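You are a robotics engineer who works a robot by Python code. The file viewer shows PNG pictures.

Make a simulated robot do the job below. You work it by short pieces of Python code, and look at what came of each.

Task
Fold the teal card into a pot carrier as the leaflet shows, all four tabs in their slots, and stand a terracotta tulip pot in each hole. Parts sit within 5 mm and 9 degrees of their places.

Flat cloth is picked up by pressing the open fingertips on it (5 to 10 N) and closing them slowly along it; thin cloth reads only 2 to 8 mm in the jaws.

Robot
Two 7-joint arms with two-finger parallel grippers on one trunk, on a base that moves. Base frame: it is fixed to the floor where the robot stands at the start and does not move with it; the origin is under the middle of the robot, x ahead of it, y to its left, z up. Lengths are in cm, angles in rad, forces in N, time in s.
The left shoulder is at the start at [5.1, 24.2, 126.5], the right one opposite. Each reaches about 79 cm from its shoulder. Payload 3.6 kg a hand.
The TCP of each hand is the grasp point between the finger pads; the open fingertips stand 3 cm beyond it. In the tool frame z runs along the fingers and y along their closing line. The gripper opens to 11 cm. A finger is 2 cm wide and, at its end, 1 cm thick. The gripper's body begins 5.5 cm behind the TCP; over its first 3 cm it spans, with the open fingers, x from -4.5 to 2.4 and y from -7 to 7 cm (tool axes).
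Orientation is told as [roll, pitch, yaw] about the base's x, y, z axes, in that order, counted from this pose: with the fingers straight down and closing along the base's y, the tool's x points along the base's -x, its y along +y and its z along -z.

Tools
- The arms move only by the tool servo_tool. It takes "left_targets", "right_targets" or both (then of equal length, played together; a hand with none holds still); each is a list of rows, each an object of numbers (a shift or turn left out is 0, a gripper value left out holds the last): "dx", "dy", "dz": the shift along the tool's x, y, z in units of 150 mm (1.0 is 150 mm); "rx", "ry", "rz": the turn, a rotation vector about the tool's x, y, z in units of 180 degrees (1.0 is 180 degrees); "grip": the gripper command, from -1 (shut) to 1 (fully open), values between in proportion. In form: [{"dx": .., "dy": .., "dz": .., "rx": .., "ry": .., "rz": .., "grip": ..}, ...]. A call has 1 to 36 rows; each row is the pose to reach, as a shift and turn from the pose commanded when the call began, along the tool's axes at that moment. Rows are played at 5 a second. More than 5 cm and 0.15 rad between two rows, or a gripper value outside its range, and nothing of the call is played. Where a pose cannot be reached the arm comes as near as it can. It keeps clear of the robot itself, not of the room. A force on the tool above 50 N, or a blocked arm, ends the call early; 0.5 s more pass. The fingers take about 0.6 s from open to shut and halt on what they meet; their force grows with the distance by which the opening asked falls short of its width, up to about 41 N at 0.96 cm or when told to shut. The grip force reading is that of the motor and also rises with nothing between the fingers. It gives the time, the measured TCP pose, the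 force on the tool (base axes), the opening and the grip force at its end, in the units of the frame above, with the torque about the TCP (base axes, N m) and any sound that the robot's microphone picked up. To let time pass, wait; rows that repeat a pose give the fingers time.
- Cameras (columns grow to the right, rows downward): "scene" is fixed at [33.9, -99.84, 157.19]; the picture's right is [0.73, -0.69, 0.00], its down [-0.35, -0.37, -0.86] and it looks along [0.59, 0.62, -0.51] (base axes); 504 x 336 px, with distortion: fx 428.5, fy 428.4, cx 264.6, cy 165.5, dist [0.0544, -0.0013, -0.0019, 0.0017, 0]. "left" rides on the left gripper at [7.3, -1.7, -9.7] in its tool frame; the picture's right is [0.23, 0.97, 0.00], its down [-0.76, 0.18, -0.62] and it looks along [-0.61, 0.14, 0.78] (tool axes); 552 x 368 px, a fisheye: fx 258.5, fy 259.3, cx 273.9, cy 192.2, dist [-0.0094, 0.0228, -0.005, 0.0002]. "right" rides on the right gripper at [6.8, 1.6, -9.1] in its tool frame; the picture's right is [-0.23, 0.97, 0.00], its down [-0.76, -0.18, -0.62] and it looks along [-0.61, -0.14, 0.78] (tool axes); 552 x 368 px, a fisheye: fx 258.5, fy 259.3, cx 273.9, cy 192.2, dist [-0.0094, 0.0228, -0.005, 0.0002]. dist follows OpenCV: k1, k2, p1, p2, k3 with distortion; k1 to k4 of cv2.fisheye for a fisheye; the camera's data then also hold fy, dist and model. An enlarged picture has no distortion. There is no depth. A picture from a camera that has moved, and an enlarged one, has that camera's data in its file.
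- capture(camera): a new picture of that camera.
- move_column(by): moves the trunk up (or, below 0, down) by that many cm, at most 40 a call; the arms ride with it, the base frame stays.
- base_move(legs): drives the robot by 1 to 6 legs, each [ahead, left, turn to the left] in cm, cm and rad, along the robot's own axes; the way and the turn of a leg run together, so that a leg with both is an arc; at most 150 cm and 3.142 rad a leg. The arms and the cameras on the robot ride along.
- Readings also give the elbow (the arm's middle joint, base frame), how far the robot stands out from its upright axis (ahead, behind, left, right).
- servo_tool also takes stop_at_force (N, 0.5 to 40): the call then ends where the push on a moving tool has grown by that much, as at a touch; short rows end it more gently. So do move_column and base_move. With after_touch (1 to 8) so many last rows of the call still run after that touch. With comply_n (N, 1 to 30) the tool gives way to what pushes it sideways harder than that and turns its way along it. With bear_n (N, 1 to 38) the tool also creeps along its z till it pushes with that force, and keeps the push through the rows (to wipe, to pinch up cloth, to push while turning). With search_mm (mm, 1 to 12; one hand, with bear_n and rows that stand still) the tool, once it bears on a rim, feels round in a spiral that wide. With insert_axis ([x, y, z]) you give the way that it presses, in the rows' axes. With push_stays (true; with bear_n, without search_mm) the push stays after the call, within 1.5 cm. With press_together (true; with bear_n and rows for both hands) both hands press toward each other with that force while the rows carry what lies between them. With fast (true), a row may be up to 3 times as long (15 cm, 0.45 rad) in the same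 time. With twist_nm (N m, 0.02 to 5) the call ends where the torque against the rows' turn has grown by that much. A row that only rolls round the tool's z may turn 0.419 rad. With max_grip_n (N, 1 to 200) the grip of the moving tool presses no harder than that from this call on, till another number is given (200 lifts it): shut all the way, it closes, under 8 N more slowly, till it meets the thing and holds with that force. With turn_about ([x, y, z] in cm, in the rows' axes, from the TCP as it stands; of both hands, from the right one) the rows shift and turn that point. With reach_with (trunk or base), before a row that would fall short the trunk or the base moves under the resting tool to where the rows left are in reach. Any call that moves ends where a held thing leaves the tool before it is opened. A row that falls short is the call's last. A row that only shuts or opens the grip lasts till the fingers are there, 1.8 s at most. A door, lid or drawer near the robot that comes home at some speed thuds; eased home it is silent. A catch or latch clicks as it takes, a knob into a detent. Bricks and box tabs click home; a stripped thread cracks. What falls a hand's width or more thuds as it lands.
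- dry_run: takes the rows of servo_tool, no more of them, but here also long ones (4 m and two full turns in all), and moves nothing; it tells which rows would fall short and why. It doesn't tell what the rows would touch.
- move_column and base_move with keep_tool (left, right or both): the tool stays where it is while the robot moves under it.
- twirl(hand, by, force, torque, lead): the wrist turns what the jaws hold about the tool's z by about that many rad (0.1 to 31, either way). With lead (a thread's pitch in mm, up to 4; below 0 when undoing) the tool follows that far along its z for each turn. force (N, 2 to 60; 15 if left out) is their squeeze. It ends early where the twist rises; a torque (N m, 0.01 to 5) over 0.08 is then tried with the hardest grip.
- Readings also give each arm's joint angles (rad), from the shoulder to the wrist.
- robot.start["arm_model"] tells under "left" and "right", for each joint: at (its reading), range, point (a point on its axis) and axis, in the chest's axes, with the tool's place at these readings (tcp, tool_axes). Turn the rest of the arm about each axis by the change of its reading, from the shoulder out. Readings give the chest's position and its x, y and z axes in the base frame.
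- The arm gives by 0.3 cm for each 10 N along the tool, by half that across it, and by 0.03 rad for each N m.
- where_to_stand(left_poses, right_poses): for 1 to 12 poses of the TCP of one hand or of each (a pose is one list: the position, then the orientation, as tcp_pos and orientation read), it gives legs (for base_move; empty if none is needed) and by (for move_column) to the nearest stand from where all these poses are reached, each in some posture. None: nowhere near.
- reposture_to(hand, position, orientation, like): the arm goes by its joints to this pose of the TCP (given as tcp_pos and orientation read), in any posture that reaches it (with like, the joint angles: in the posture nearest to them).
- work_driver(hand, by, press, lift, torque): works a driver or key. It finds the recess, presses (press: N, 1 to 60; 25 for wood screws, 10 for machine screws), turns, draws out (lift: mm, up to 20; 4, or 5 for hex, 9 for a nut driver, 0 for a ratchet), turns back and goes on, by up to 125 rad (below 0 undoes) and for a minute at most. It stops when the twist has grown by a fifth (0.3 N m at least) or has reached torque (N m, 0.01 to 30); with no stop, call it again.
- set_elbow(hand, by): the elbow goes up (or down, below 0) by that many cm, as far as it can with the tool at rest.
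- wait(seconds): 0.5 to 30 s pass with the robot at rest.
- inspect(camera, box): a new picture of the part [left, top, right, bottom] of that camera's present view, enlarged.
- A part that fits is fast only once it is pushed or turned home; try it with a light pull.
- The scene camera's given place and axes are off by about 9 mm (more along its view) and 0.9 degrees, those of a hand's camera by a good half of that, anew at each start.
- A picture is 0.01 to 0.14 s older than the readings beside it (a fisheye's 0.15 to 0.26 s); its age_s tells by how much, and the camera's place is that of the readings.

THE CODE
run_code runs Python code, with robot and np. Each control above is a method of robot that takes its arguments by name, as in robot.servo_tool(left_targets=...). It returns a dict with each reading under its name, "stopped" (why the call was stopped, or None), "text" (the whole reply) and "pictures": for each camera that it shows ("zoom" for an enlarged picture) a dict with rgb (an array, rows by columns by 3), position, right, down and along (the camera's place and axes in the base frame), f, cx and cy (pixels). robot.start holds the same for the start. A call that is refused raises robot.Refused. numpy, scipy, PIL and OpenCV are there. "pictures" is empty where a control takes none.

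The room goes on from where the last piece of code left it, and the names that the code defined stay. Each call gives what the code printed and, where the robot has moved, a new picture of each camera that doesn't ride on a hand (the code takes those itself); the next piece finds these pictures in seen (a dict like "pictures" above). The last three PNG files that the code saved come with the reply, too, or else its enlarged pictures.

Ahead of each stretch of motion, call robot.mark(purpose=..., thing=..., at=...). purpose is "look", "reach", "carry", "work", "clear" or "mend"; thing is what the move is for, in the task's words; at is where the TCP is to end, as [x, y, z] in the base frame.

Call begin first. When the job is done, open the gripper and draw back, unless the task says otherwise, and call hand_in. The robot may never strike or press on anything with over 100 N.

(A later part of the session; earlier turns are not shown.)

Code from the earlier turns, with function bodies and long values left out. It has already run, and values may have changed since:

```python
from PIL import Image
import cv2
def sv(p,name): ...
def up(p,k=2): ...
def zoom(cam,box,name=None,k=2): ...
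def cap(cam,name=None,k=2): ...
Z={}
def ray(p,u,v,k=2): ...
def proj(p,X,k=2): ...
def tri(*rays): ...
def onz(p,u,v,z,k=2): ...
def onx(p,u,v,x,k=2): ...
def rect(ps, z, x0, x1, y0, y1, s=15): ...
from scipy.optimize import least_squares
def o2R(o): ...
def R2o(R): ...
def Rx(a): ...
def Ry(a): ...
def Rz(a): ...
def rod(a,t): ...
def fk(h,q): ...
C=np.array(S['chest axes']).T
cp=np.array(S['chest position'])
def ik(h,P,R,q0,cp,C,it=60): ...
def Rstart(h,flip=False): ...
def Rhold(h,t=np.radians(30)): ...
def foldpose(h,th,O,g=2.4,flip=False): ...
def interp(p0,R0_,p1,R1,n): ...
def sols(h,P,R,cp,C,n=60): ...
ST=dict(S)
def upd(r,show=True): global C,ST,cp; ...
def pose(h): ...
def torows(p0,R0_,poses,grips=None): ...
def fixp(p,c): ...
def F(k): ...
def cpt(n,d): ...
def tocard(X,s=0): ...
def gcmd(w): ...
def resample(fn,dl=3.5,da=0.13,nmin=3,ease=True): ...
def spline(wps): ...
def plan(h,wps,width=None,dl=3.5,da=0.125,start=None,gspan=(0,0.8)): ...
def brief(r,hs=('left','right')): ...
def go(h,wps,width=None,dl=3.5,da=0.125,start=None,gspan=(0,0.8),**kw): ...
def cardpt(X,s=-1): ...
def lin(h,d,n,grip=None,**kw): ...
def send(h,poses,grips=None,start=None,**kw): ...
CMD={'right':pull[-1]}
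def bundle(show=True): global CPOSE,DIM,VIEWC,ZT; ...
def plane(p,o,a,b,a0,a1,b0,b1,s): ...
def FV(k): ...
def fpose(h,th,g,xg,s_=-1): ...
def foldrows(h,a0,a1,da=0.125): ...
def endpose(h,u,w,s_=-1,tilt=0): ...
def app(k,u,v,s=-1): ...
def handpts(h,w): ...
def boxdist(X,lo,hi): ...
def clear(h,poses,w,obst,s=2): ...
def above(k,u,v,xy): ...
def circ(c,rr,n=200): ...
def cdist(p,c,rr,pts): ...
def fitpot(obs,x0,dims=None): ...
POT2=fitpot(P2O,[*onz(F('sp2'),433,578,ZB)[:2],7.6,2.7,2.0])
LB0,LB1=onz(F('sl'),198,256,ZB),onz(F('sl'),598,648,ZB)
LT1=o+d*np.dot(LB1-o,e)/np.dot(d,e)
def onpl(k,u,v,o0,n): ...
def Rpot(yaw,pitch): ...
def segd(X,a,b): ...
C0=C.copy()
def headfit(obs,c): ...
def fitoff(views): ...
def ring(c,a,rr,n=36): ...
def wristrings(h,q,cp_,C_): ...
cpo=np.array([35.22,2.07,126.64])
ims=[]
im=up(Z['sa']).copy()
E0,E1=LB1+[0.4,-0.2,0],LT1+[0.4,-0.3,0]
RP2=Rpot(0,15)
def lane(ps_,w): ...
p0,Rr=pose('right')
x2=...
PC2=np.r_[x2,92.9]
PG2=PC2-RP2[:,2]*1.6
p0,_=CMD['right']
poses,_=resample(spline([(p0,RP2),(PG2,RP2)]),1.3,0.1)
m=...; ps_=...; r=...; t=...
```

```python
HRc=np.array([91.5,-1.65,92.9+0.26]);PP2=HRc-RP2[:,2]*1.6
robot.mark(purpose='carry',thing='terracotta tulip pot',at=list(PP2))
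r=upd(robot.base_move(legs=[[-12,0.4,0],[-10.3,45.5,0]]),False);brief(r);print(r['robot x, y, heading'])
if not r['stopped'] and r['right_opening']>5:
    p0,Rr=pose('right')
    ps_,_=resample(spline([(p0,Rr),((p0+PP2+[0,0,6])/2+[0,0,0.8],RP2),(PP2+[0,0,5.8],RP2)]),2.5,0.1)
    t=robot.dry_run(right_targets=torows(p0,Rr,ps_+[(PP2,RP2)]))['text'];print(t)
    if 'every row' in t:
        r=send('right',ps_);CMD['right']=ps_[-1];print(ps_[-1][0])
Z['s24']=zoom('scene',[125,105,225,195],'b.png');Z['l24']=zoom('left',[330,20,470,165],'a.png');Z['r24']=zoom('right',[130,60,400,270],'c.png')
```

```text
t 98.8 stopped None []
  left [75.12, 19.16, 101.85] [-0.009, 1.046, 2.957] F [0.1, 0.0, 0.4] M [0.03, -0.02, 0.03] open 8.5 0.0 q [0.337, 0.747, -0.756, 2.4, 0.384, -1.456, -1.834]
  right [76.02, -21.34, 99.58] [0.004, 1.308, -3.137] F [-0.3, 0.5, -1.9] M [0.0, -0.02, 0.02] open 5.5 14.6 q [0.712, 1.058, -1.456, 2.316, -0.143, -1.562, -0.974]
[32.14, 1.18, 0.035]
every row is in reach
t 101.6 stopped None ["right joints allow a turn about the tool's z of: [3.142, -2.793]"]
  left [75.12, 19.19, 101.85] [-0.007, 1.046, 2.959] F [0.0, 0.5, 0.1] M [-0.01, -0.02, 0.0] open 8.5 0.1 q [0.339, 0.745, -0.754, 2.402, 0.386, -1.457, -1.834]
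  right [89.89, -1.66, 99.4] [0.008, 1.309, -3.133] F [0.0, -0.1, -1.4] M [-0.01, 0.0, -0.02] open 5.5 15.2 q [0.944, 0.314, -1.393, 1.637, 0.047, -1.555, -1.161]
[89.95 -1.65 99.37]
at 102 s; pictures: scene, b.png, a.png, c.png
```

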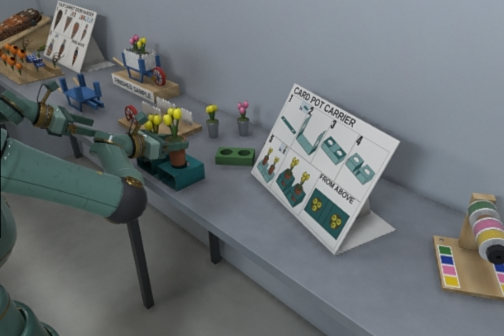

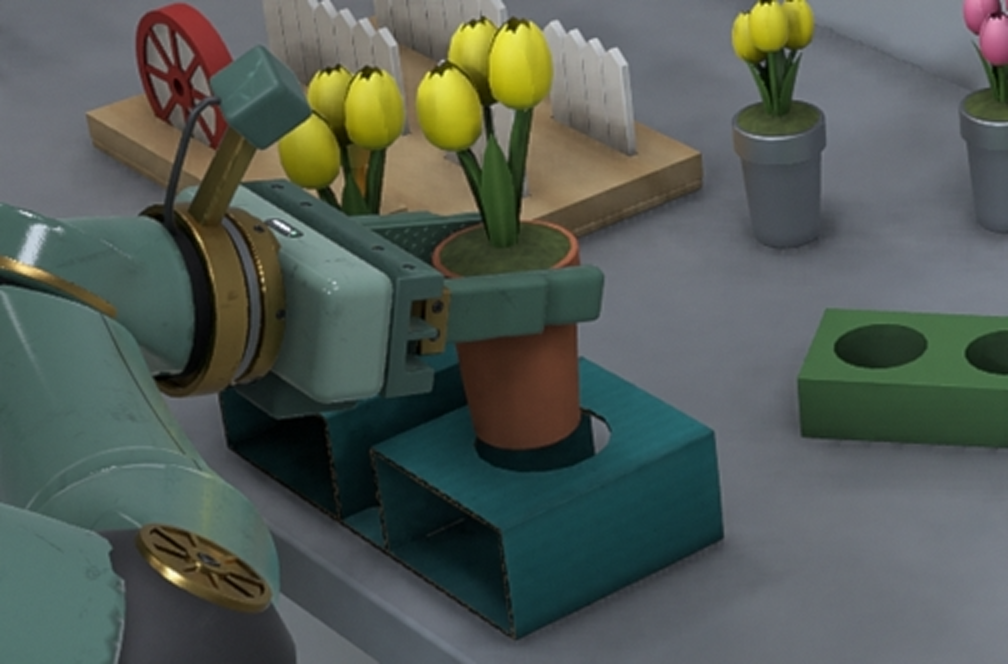

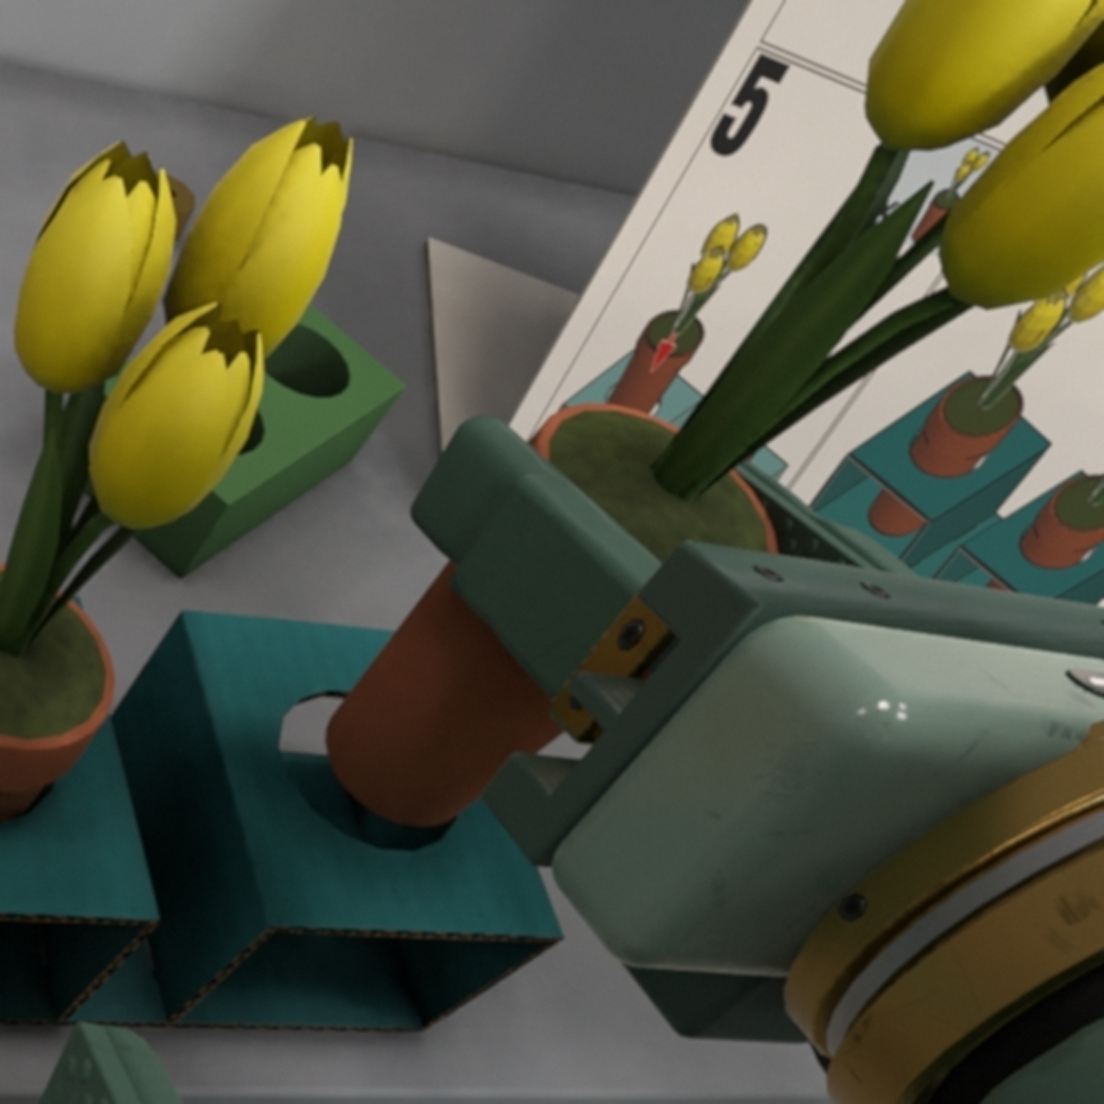

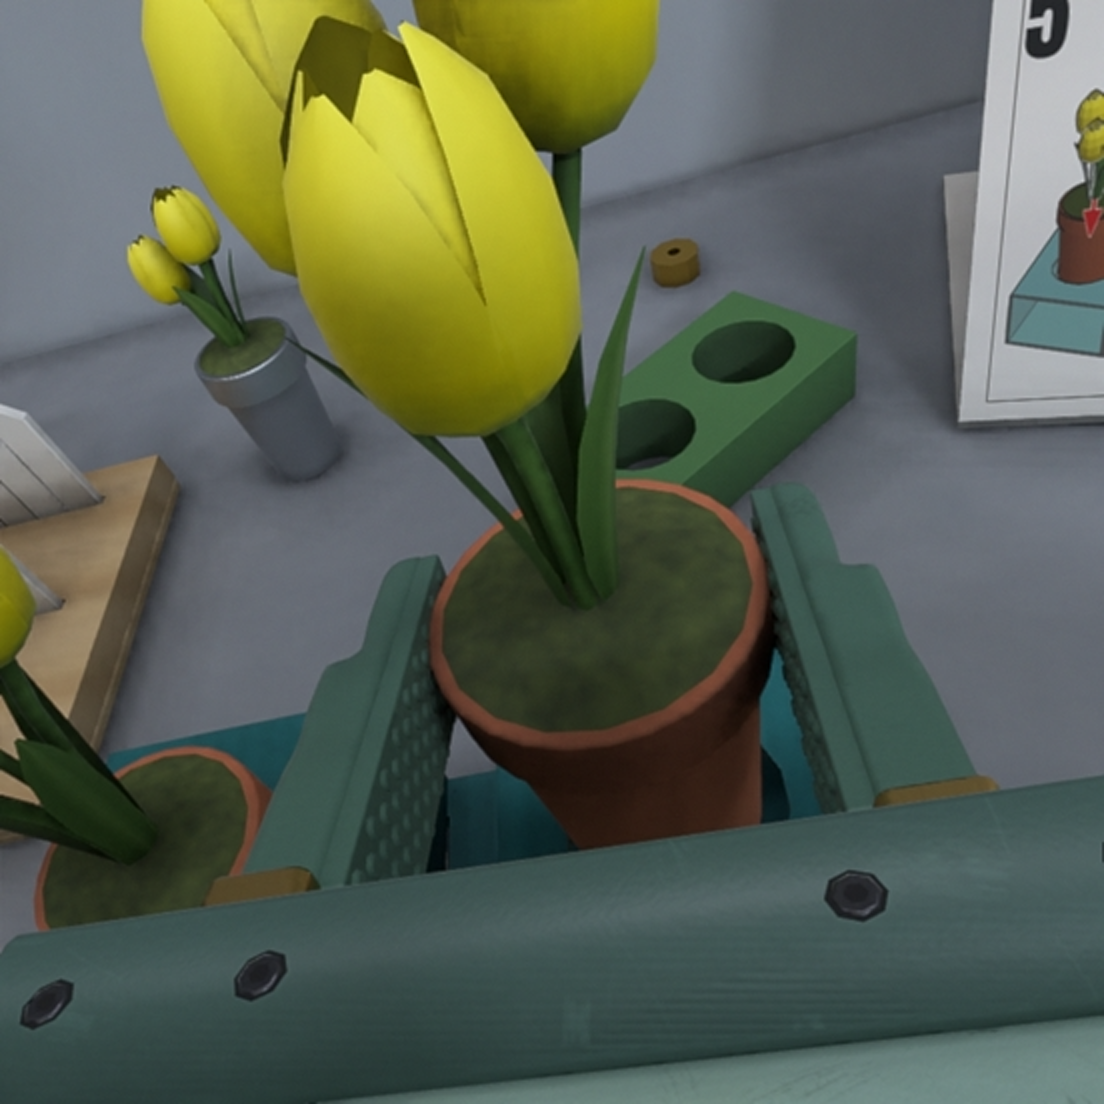

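```python
V=[('s24',[(474,445),(486,462),(510,470),(540,472),(575,466),(602,451),(612,432),(603,415),(588,408)],[(478,439),(500,448),(525,450),(555,443),(578,424)]),
('l24',[(335,691),(300,697),(283,715),(280,750),(300,790),(335,825),(375,845),(410,851),(440,843),(454,825)],[(327,742),(337,775),(362,805),(400,824),(435,826)])]
s=least_squares(fitoff(V),[0.01,0.01,0.9,91.6,-1.7,91.4,-1.6],x_scale=0.1);print(s.x,np.abs(s.fun).max())
OFF=s.x[:3]
s2=least_squares(lambda c:cdist(F('s24'),[*c,91.15+OFF[2]+7.63],2.77,[(432,258),(445,238),(470,225),(540,220),(570,231),(580,248)]),[91.3,-1.7]);print('rim',s2.x-s.x[3:5],np.abs(s2.fun).max())
s3=least_squares(lambda c:cdist(F('r24'),c,2.77,[(430,625),(445,575),(490,530),(640,479),(700,492),(748,527),(768,580),(750,645),(700,703),(630,738),(560,749),(500,735),(450,693)]),[91.3,-1.7,99.6]);print('rim',s3.x,np.abs(s3.fun).max())
```

```text
[-0.63  0.08  0.89 91.67 -1.76 91.55 -1.67] 3.6326556935332106
rim [-0.45  0.3 ] 2.182123900217032
rim [91.2  -1.7  99.99] 2.654558742645613
at 102 s; pictures: none, as the robot has not moved
```

```python
p0,Rr=CMD['right']
poses=[(p0+[0.36,-0.06,-0.2],Rr)]+[(p0+[0.58,-0.1,-d],Rr) for d in (0.8,1.7,2.7,3.7,4.6,5.15,5.48,5.66,5.8,5.92)]
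robot.mark(purpose='carry',thing='terracotta tulip pot',at=list(poses[-2][0]))
r=send('right',poses,start=CMD['right'],stop_at_force=4)
CMD['right']=poses[-1] if not r['stopped'] else pose('right')
Z['s25']=zoom('scene',[125,105,225,195],'b.png');Z['l25']=zoom('left',[330,20,470,165],'a.png')
```

```text
t 105.4 stopped stopped in row 11 (right hand): the force on the tool changed by as much as was asked; the commanded pose now lies on the row's line, as far along as the tool got ["right joints allow a turn about the tool's z of: [3.316, -2.793]", "stopped in row 11 (right hand): the force on the tool changed by as much as was asked; the commanded pose now lies on the row's line, as far along as the tool got"]
  left [75.09, 19.2, 101.85] [-0.007, 1.046, 2.957] F [-0.4, 0.2, -0.2] M [-0.02, 0.03, 0.03] open 8.5 0.1 q [0.337, 0.747, -0.756, 2.398, 0.38, -1.452, -1.834]
  right [90.61, -1.75, 93.55] [0.004, 1.308, -3.137] F [-0.3, -0.3, 1.7] M [0.05, -0.03, -0.01] open 5.5 15.0 q [0.913, 0.271, -1.477, 1.447, -0.08, -1.433, -1.049]
at 105 s; pictures: scene, b.png, a.png
```

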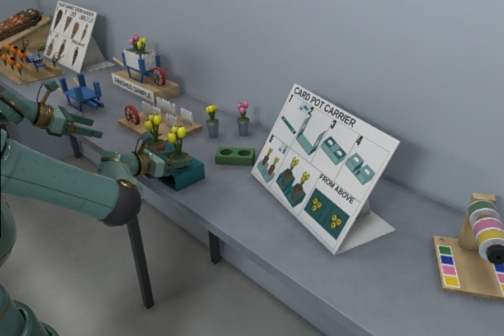

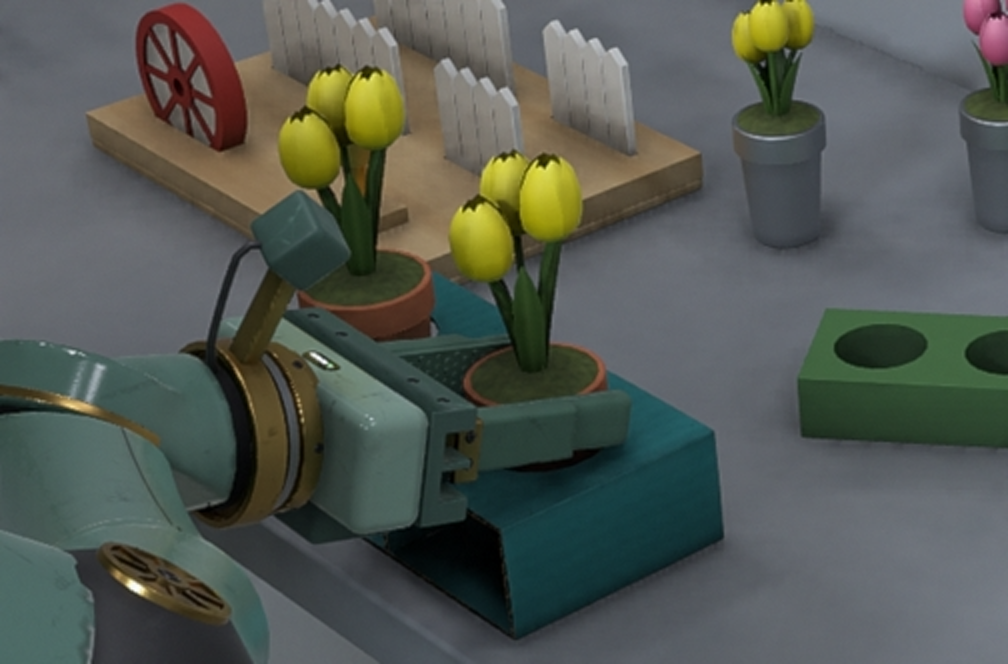

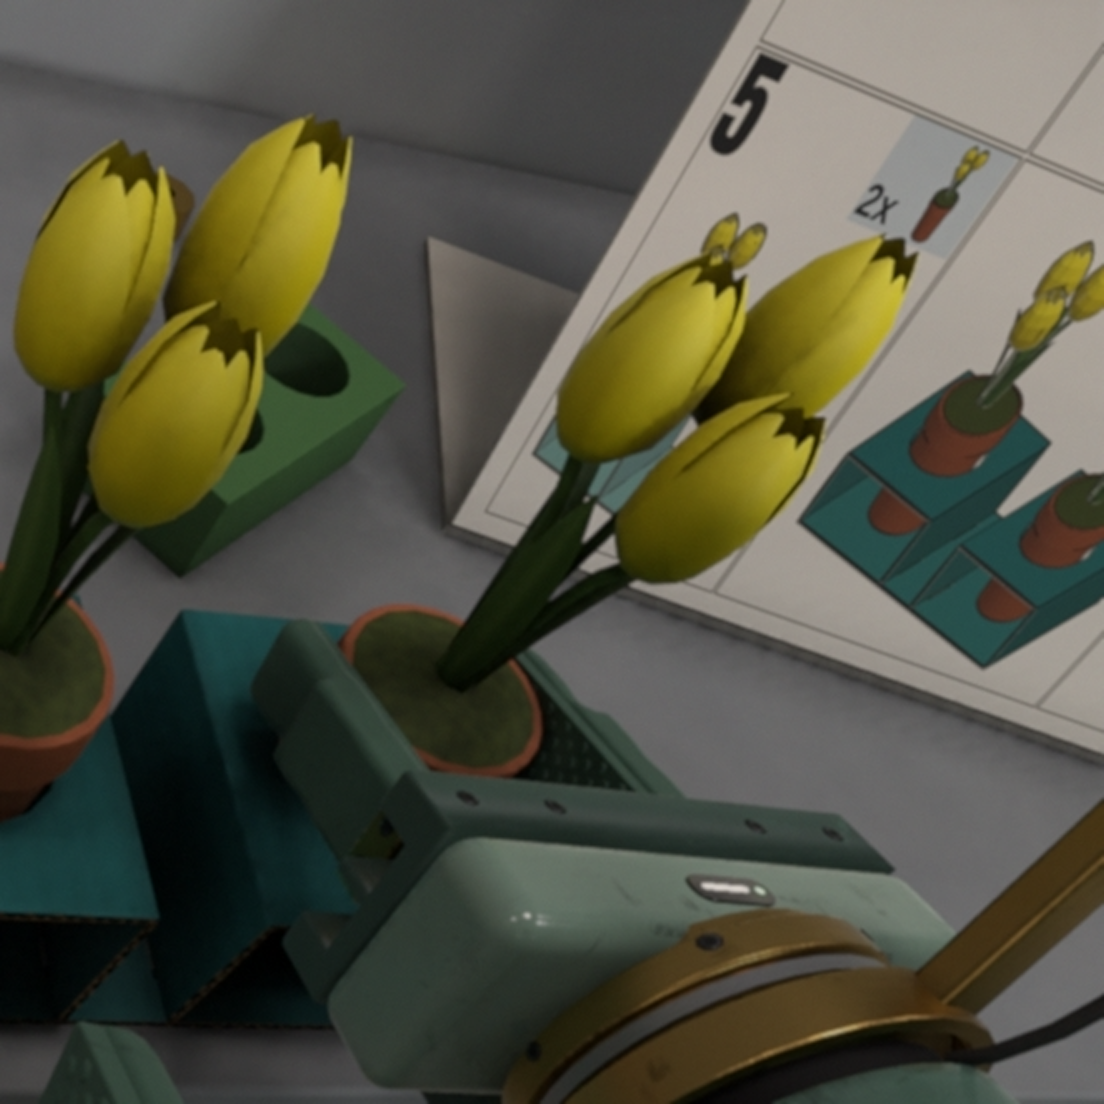

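```python
p0,Rr=CMD['right']
PK=(np.array([76.5,-4,97.]),Rpot(8,15))
poses,_=resample(spline([(p0,Rr),(p0-Rr[:,2]*6,Rr),PK]),2.5,0.1)
poses=[(p0,Rr)]+poses
t=robot.dry_run(right_targets=torows(p0,Rr,poses))['text'];print(t)
if 'every row' in t:
    robot.mark(purpose='clear',thing='terracotta tulip pot',at=list(PK[0]))
    r=send('right',poses,[gcmd(8.5)]*len(poses),start=CMD['right']);CMD['right']=poses[-1]
Z['s26']=zoom('scene',[122,105,222,195],'b.png');Z['l26']=zoom('left',[255,0,440,165],'a.png');Z['r26']=zoom('right',[100,10,320,200],'c.png')
```

```text
every row is in reach
t 107.9 stopped None ["right joints allow a turn about the tool's z of: [3.84, -3.142]"]
  left [75.1, 19.21, 101.85] [-0.007, 1.046, 2.959] F [0.0, 0.2, 0.2] M [0.0, 0.0, 0.04] open 8.5 0.0 q [0.337, 0.747, -0.756, 2.398, 0.38, -1.454, -1.834]
  right [76.41, -4.03, 97.08] [-0.009, 1.311, -3.012] F [0.4, -0.5, 0.3] M [-0.02, 0.02, 0.01] open 8.49 0.0 q [0.731, 0.525, -1.511, 2.07, -0.108, -1.707, -1.1]
at 108 s; pictures: scene, b.png, a.png, c.png
```

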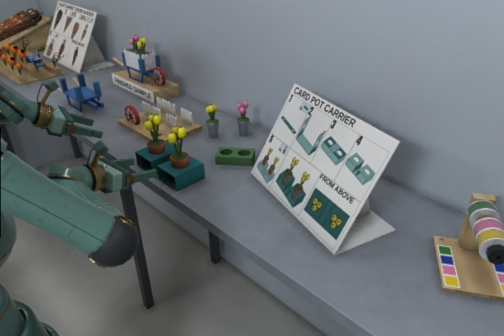

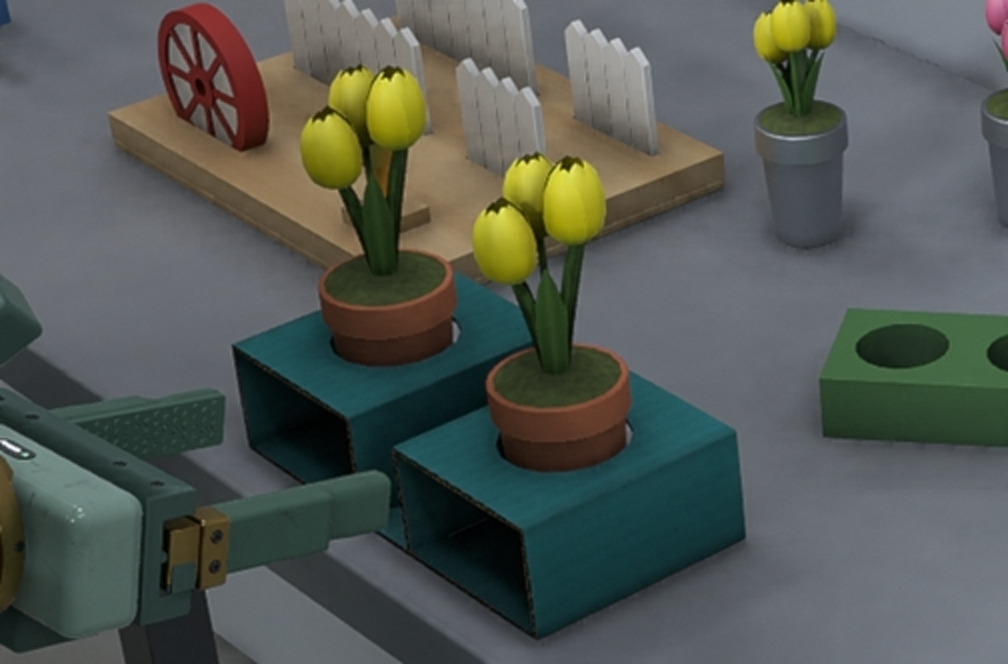

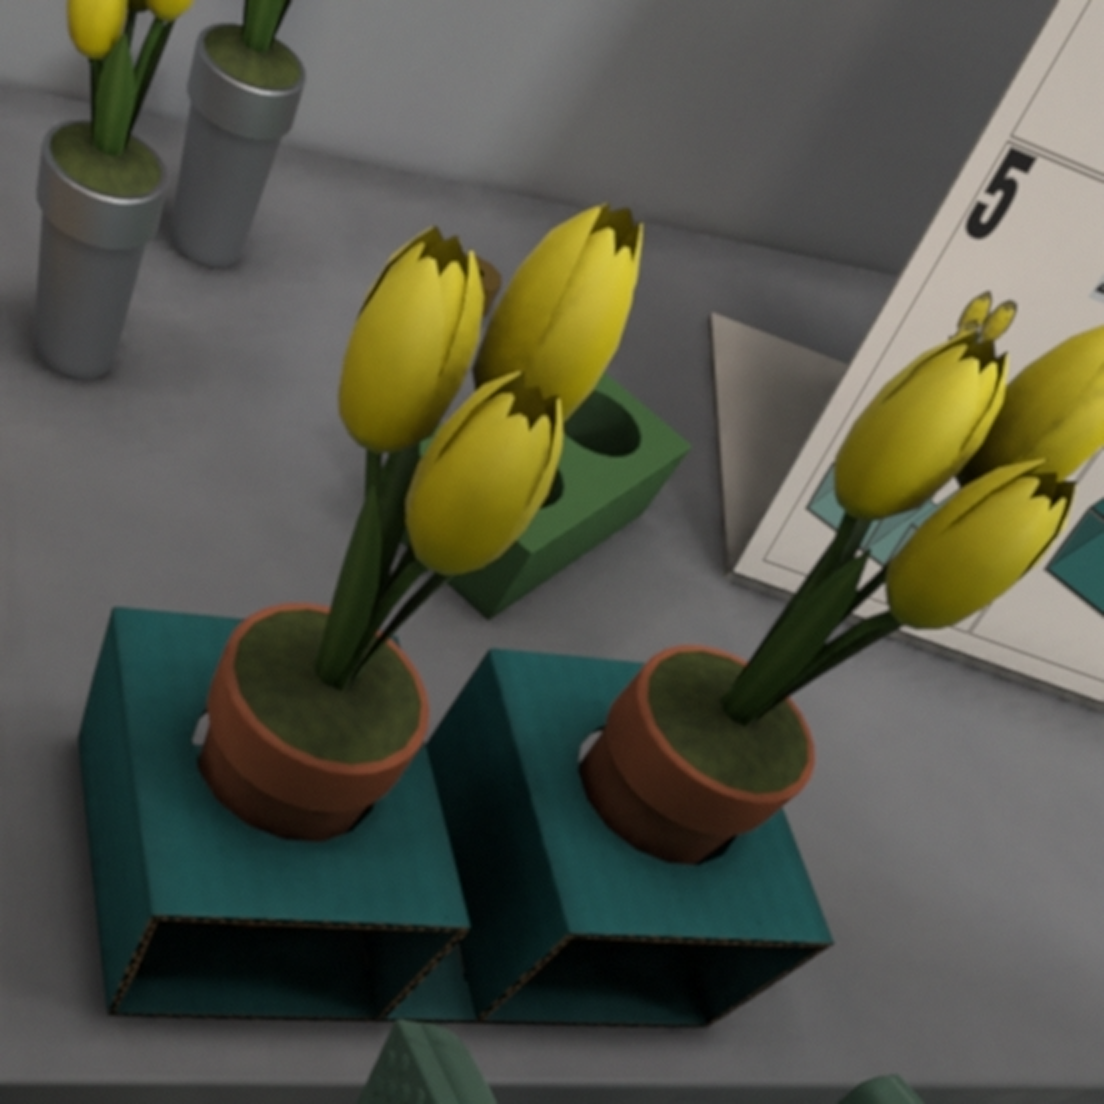

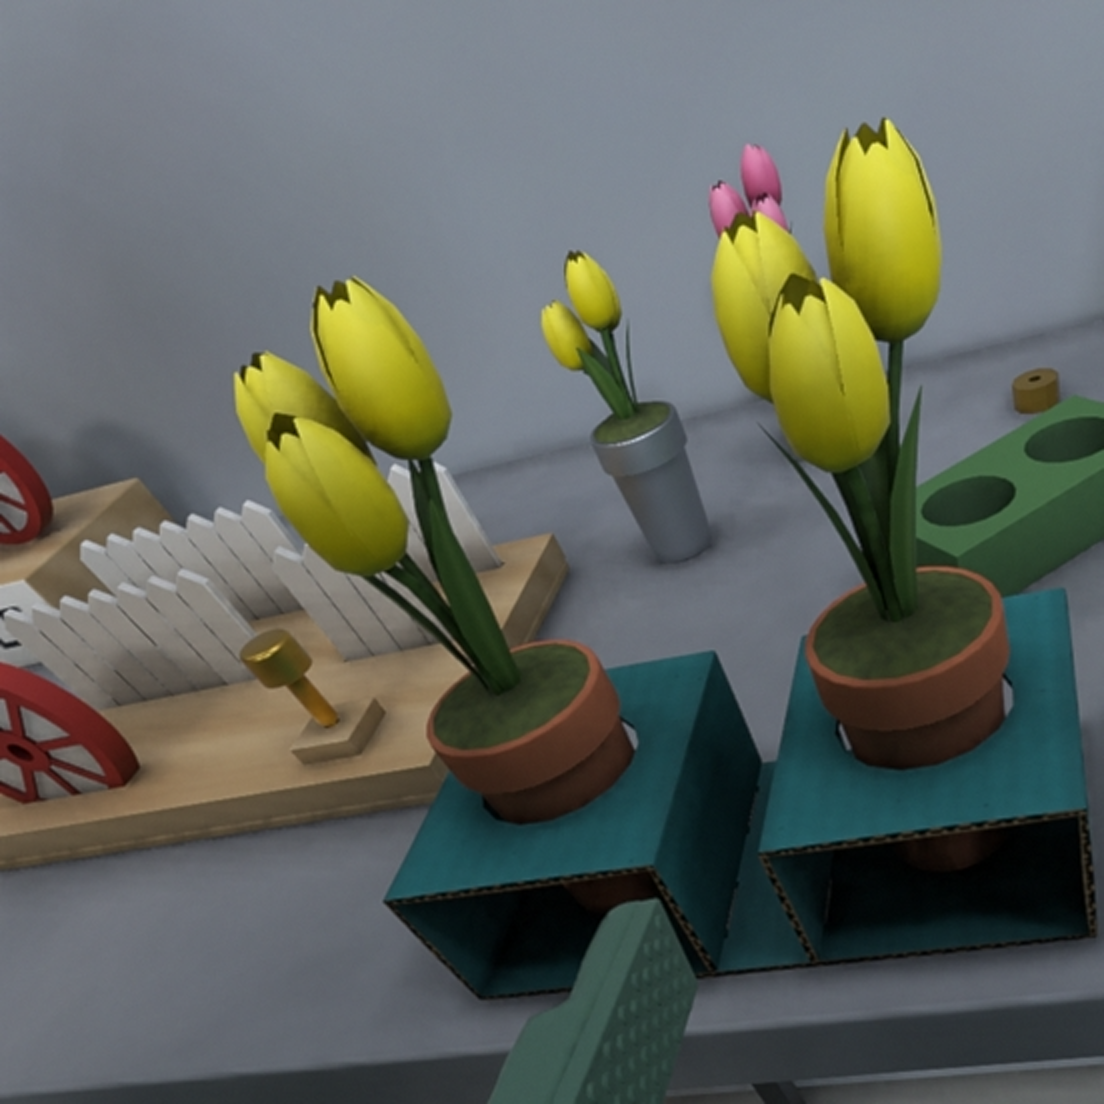

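```python
p=zoom('right',[205,135,290,200]);Image.fromarray((255*(up(p)/255.)**0.55).astype(np.uint8)).save('a.png')
k='r26'
Ln,Li,Lf,Ri,Ro,Rf=[onz(F(k),*uv,91.15) for uv in((386,901),(652,865),(714,652),(760,853),(1087,808),(1066,589))]
ey=(Ln-Ro)/np.linalg.norm(Ln-Ro);ex=np.cross(ey,[0,0,1]);print('length',np.linalg.norm(Ln-Ro))
for n,c,pts in(('left',(Ln+Lf)/2,[(427,727),(445,693),(545,641),(580,644),(599,666),(575,705),(520,745),(470,757),(440,749)]),('right',(Ri+Rf)/2,[(806,647),(825,610),(930,566),(975,574),(1003,603),(980,648),(920,680),(870,687),(825,677)])):
    s=least_squares(lambda q:cdist(F(k),[*q,93.87],2.77,pts),c[:2]);print(n,'pot off',s.x-c[:2],np.abs(s.fun).max())
o=(Ln+Ro)/2;o[2]=86
im=plane(F(k),o,-ey,np.array([0,0,1.]),-12,12,-1,7,50);Image.fromarray((255*(im/255.)**0.7).astype(np.uint8)).save('b.png')
a=robot.start['pictures']['scene']['rgb'];b=cap('scene')['rgb'];Image.fromarray(cv2.resize(np.vstack([a,b]),None,fx=1.6,fy=1.6)).save('c.png')
```

```text
length 21.16338527829101
left pot off [0.18 0.17] 2.0969149592073384
right pot off [0.28 0.08] 2.346784496861239
at 108 s; pictures: a.png, b.png, c.png
```

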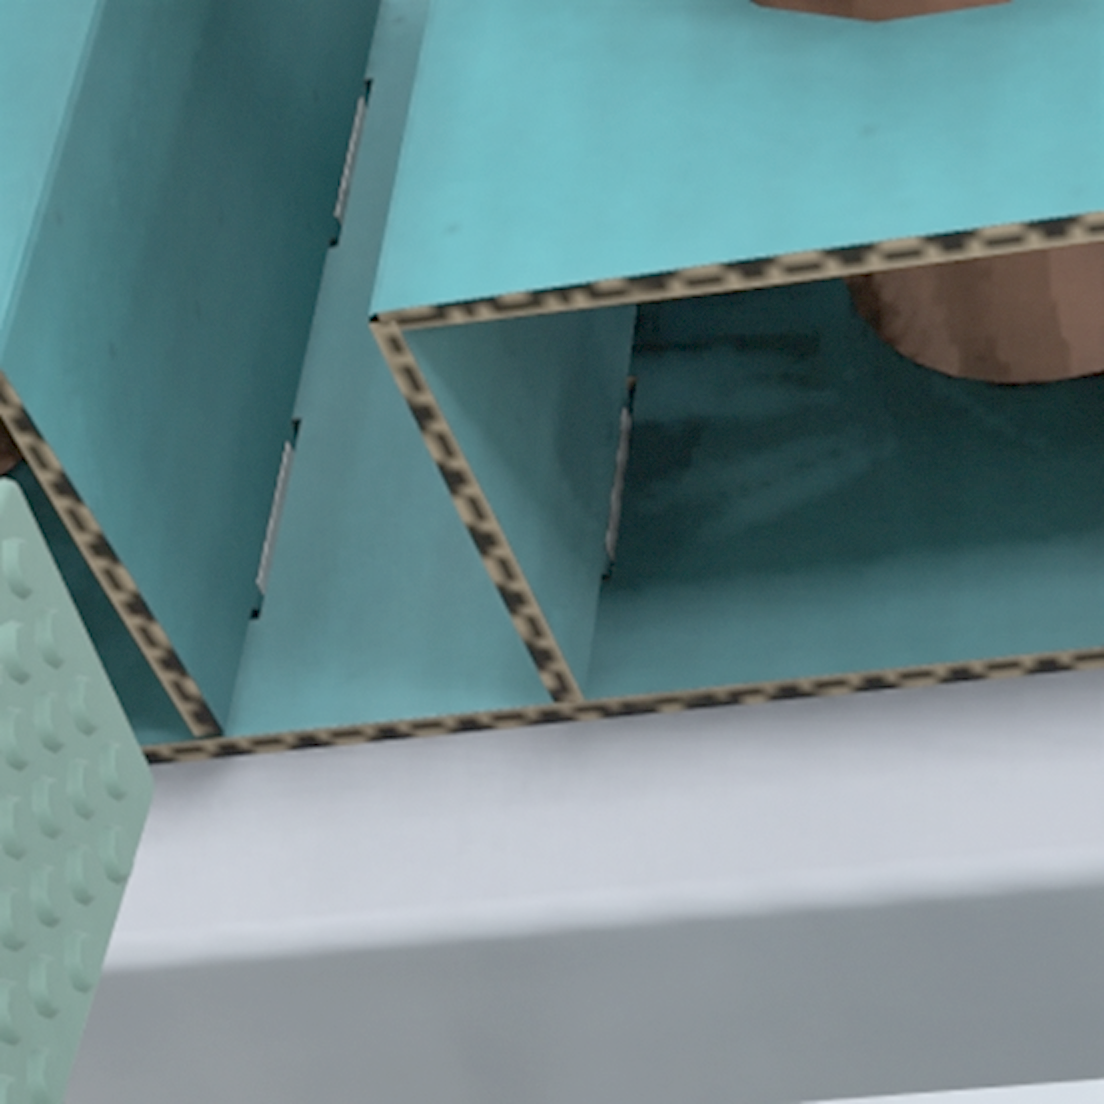

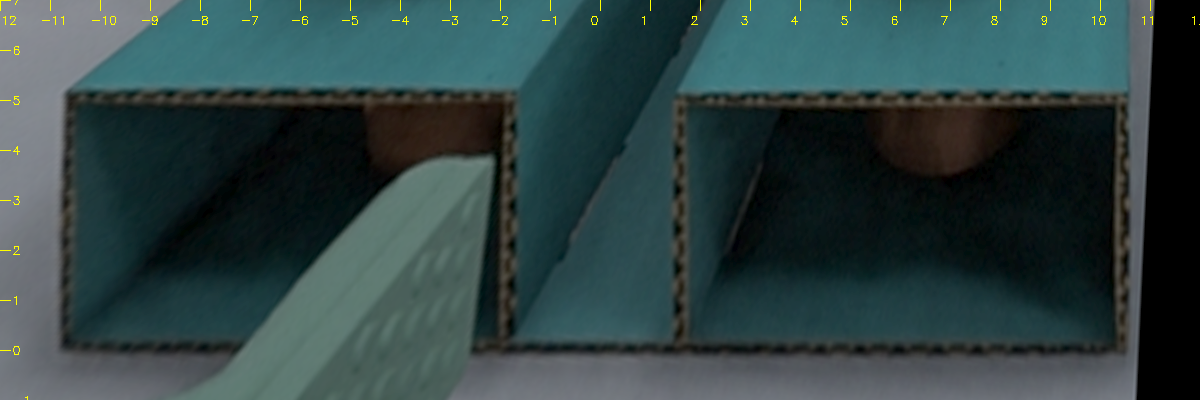

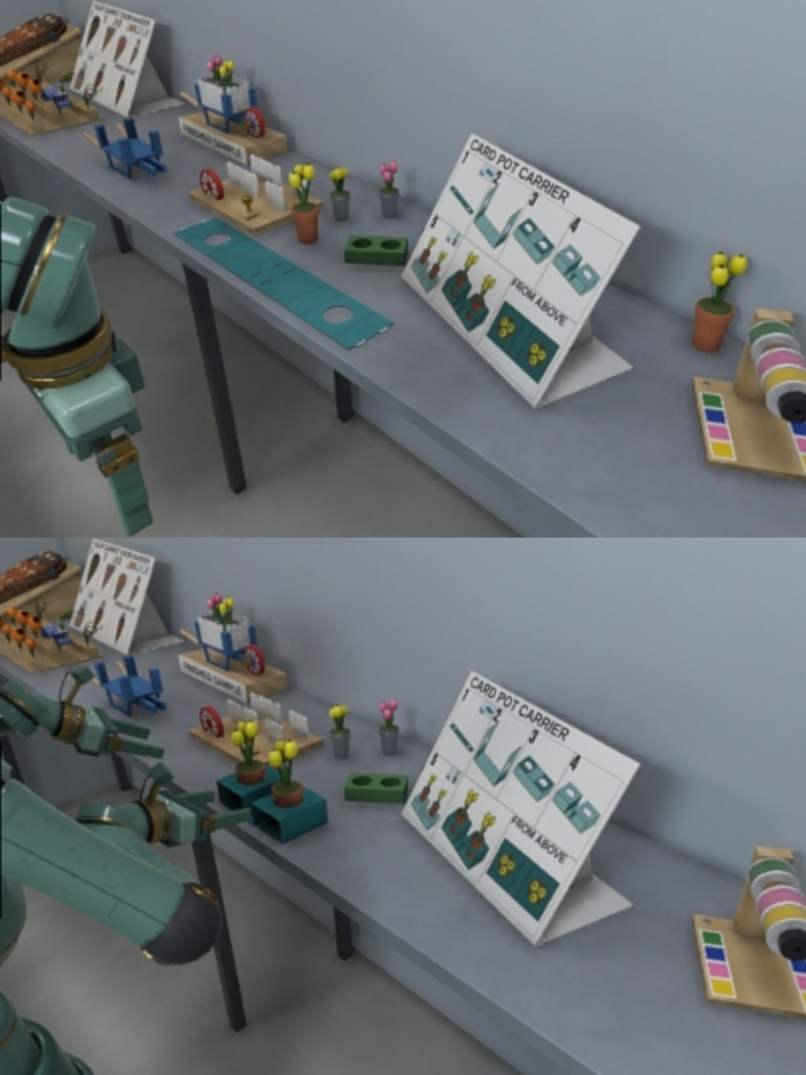

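Request:
hand_in()

```text
Handed in.
```

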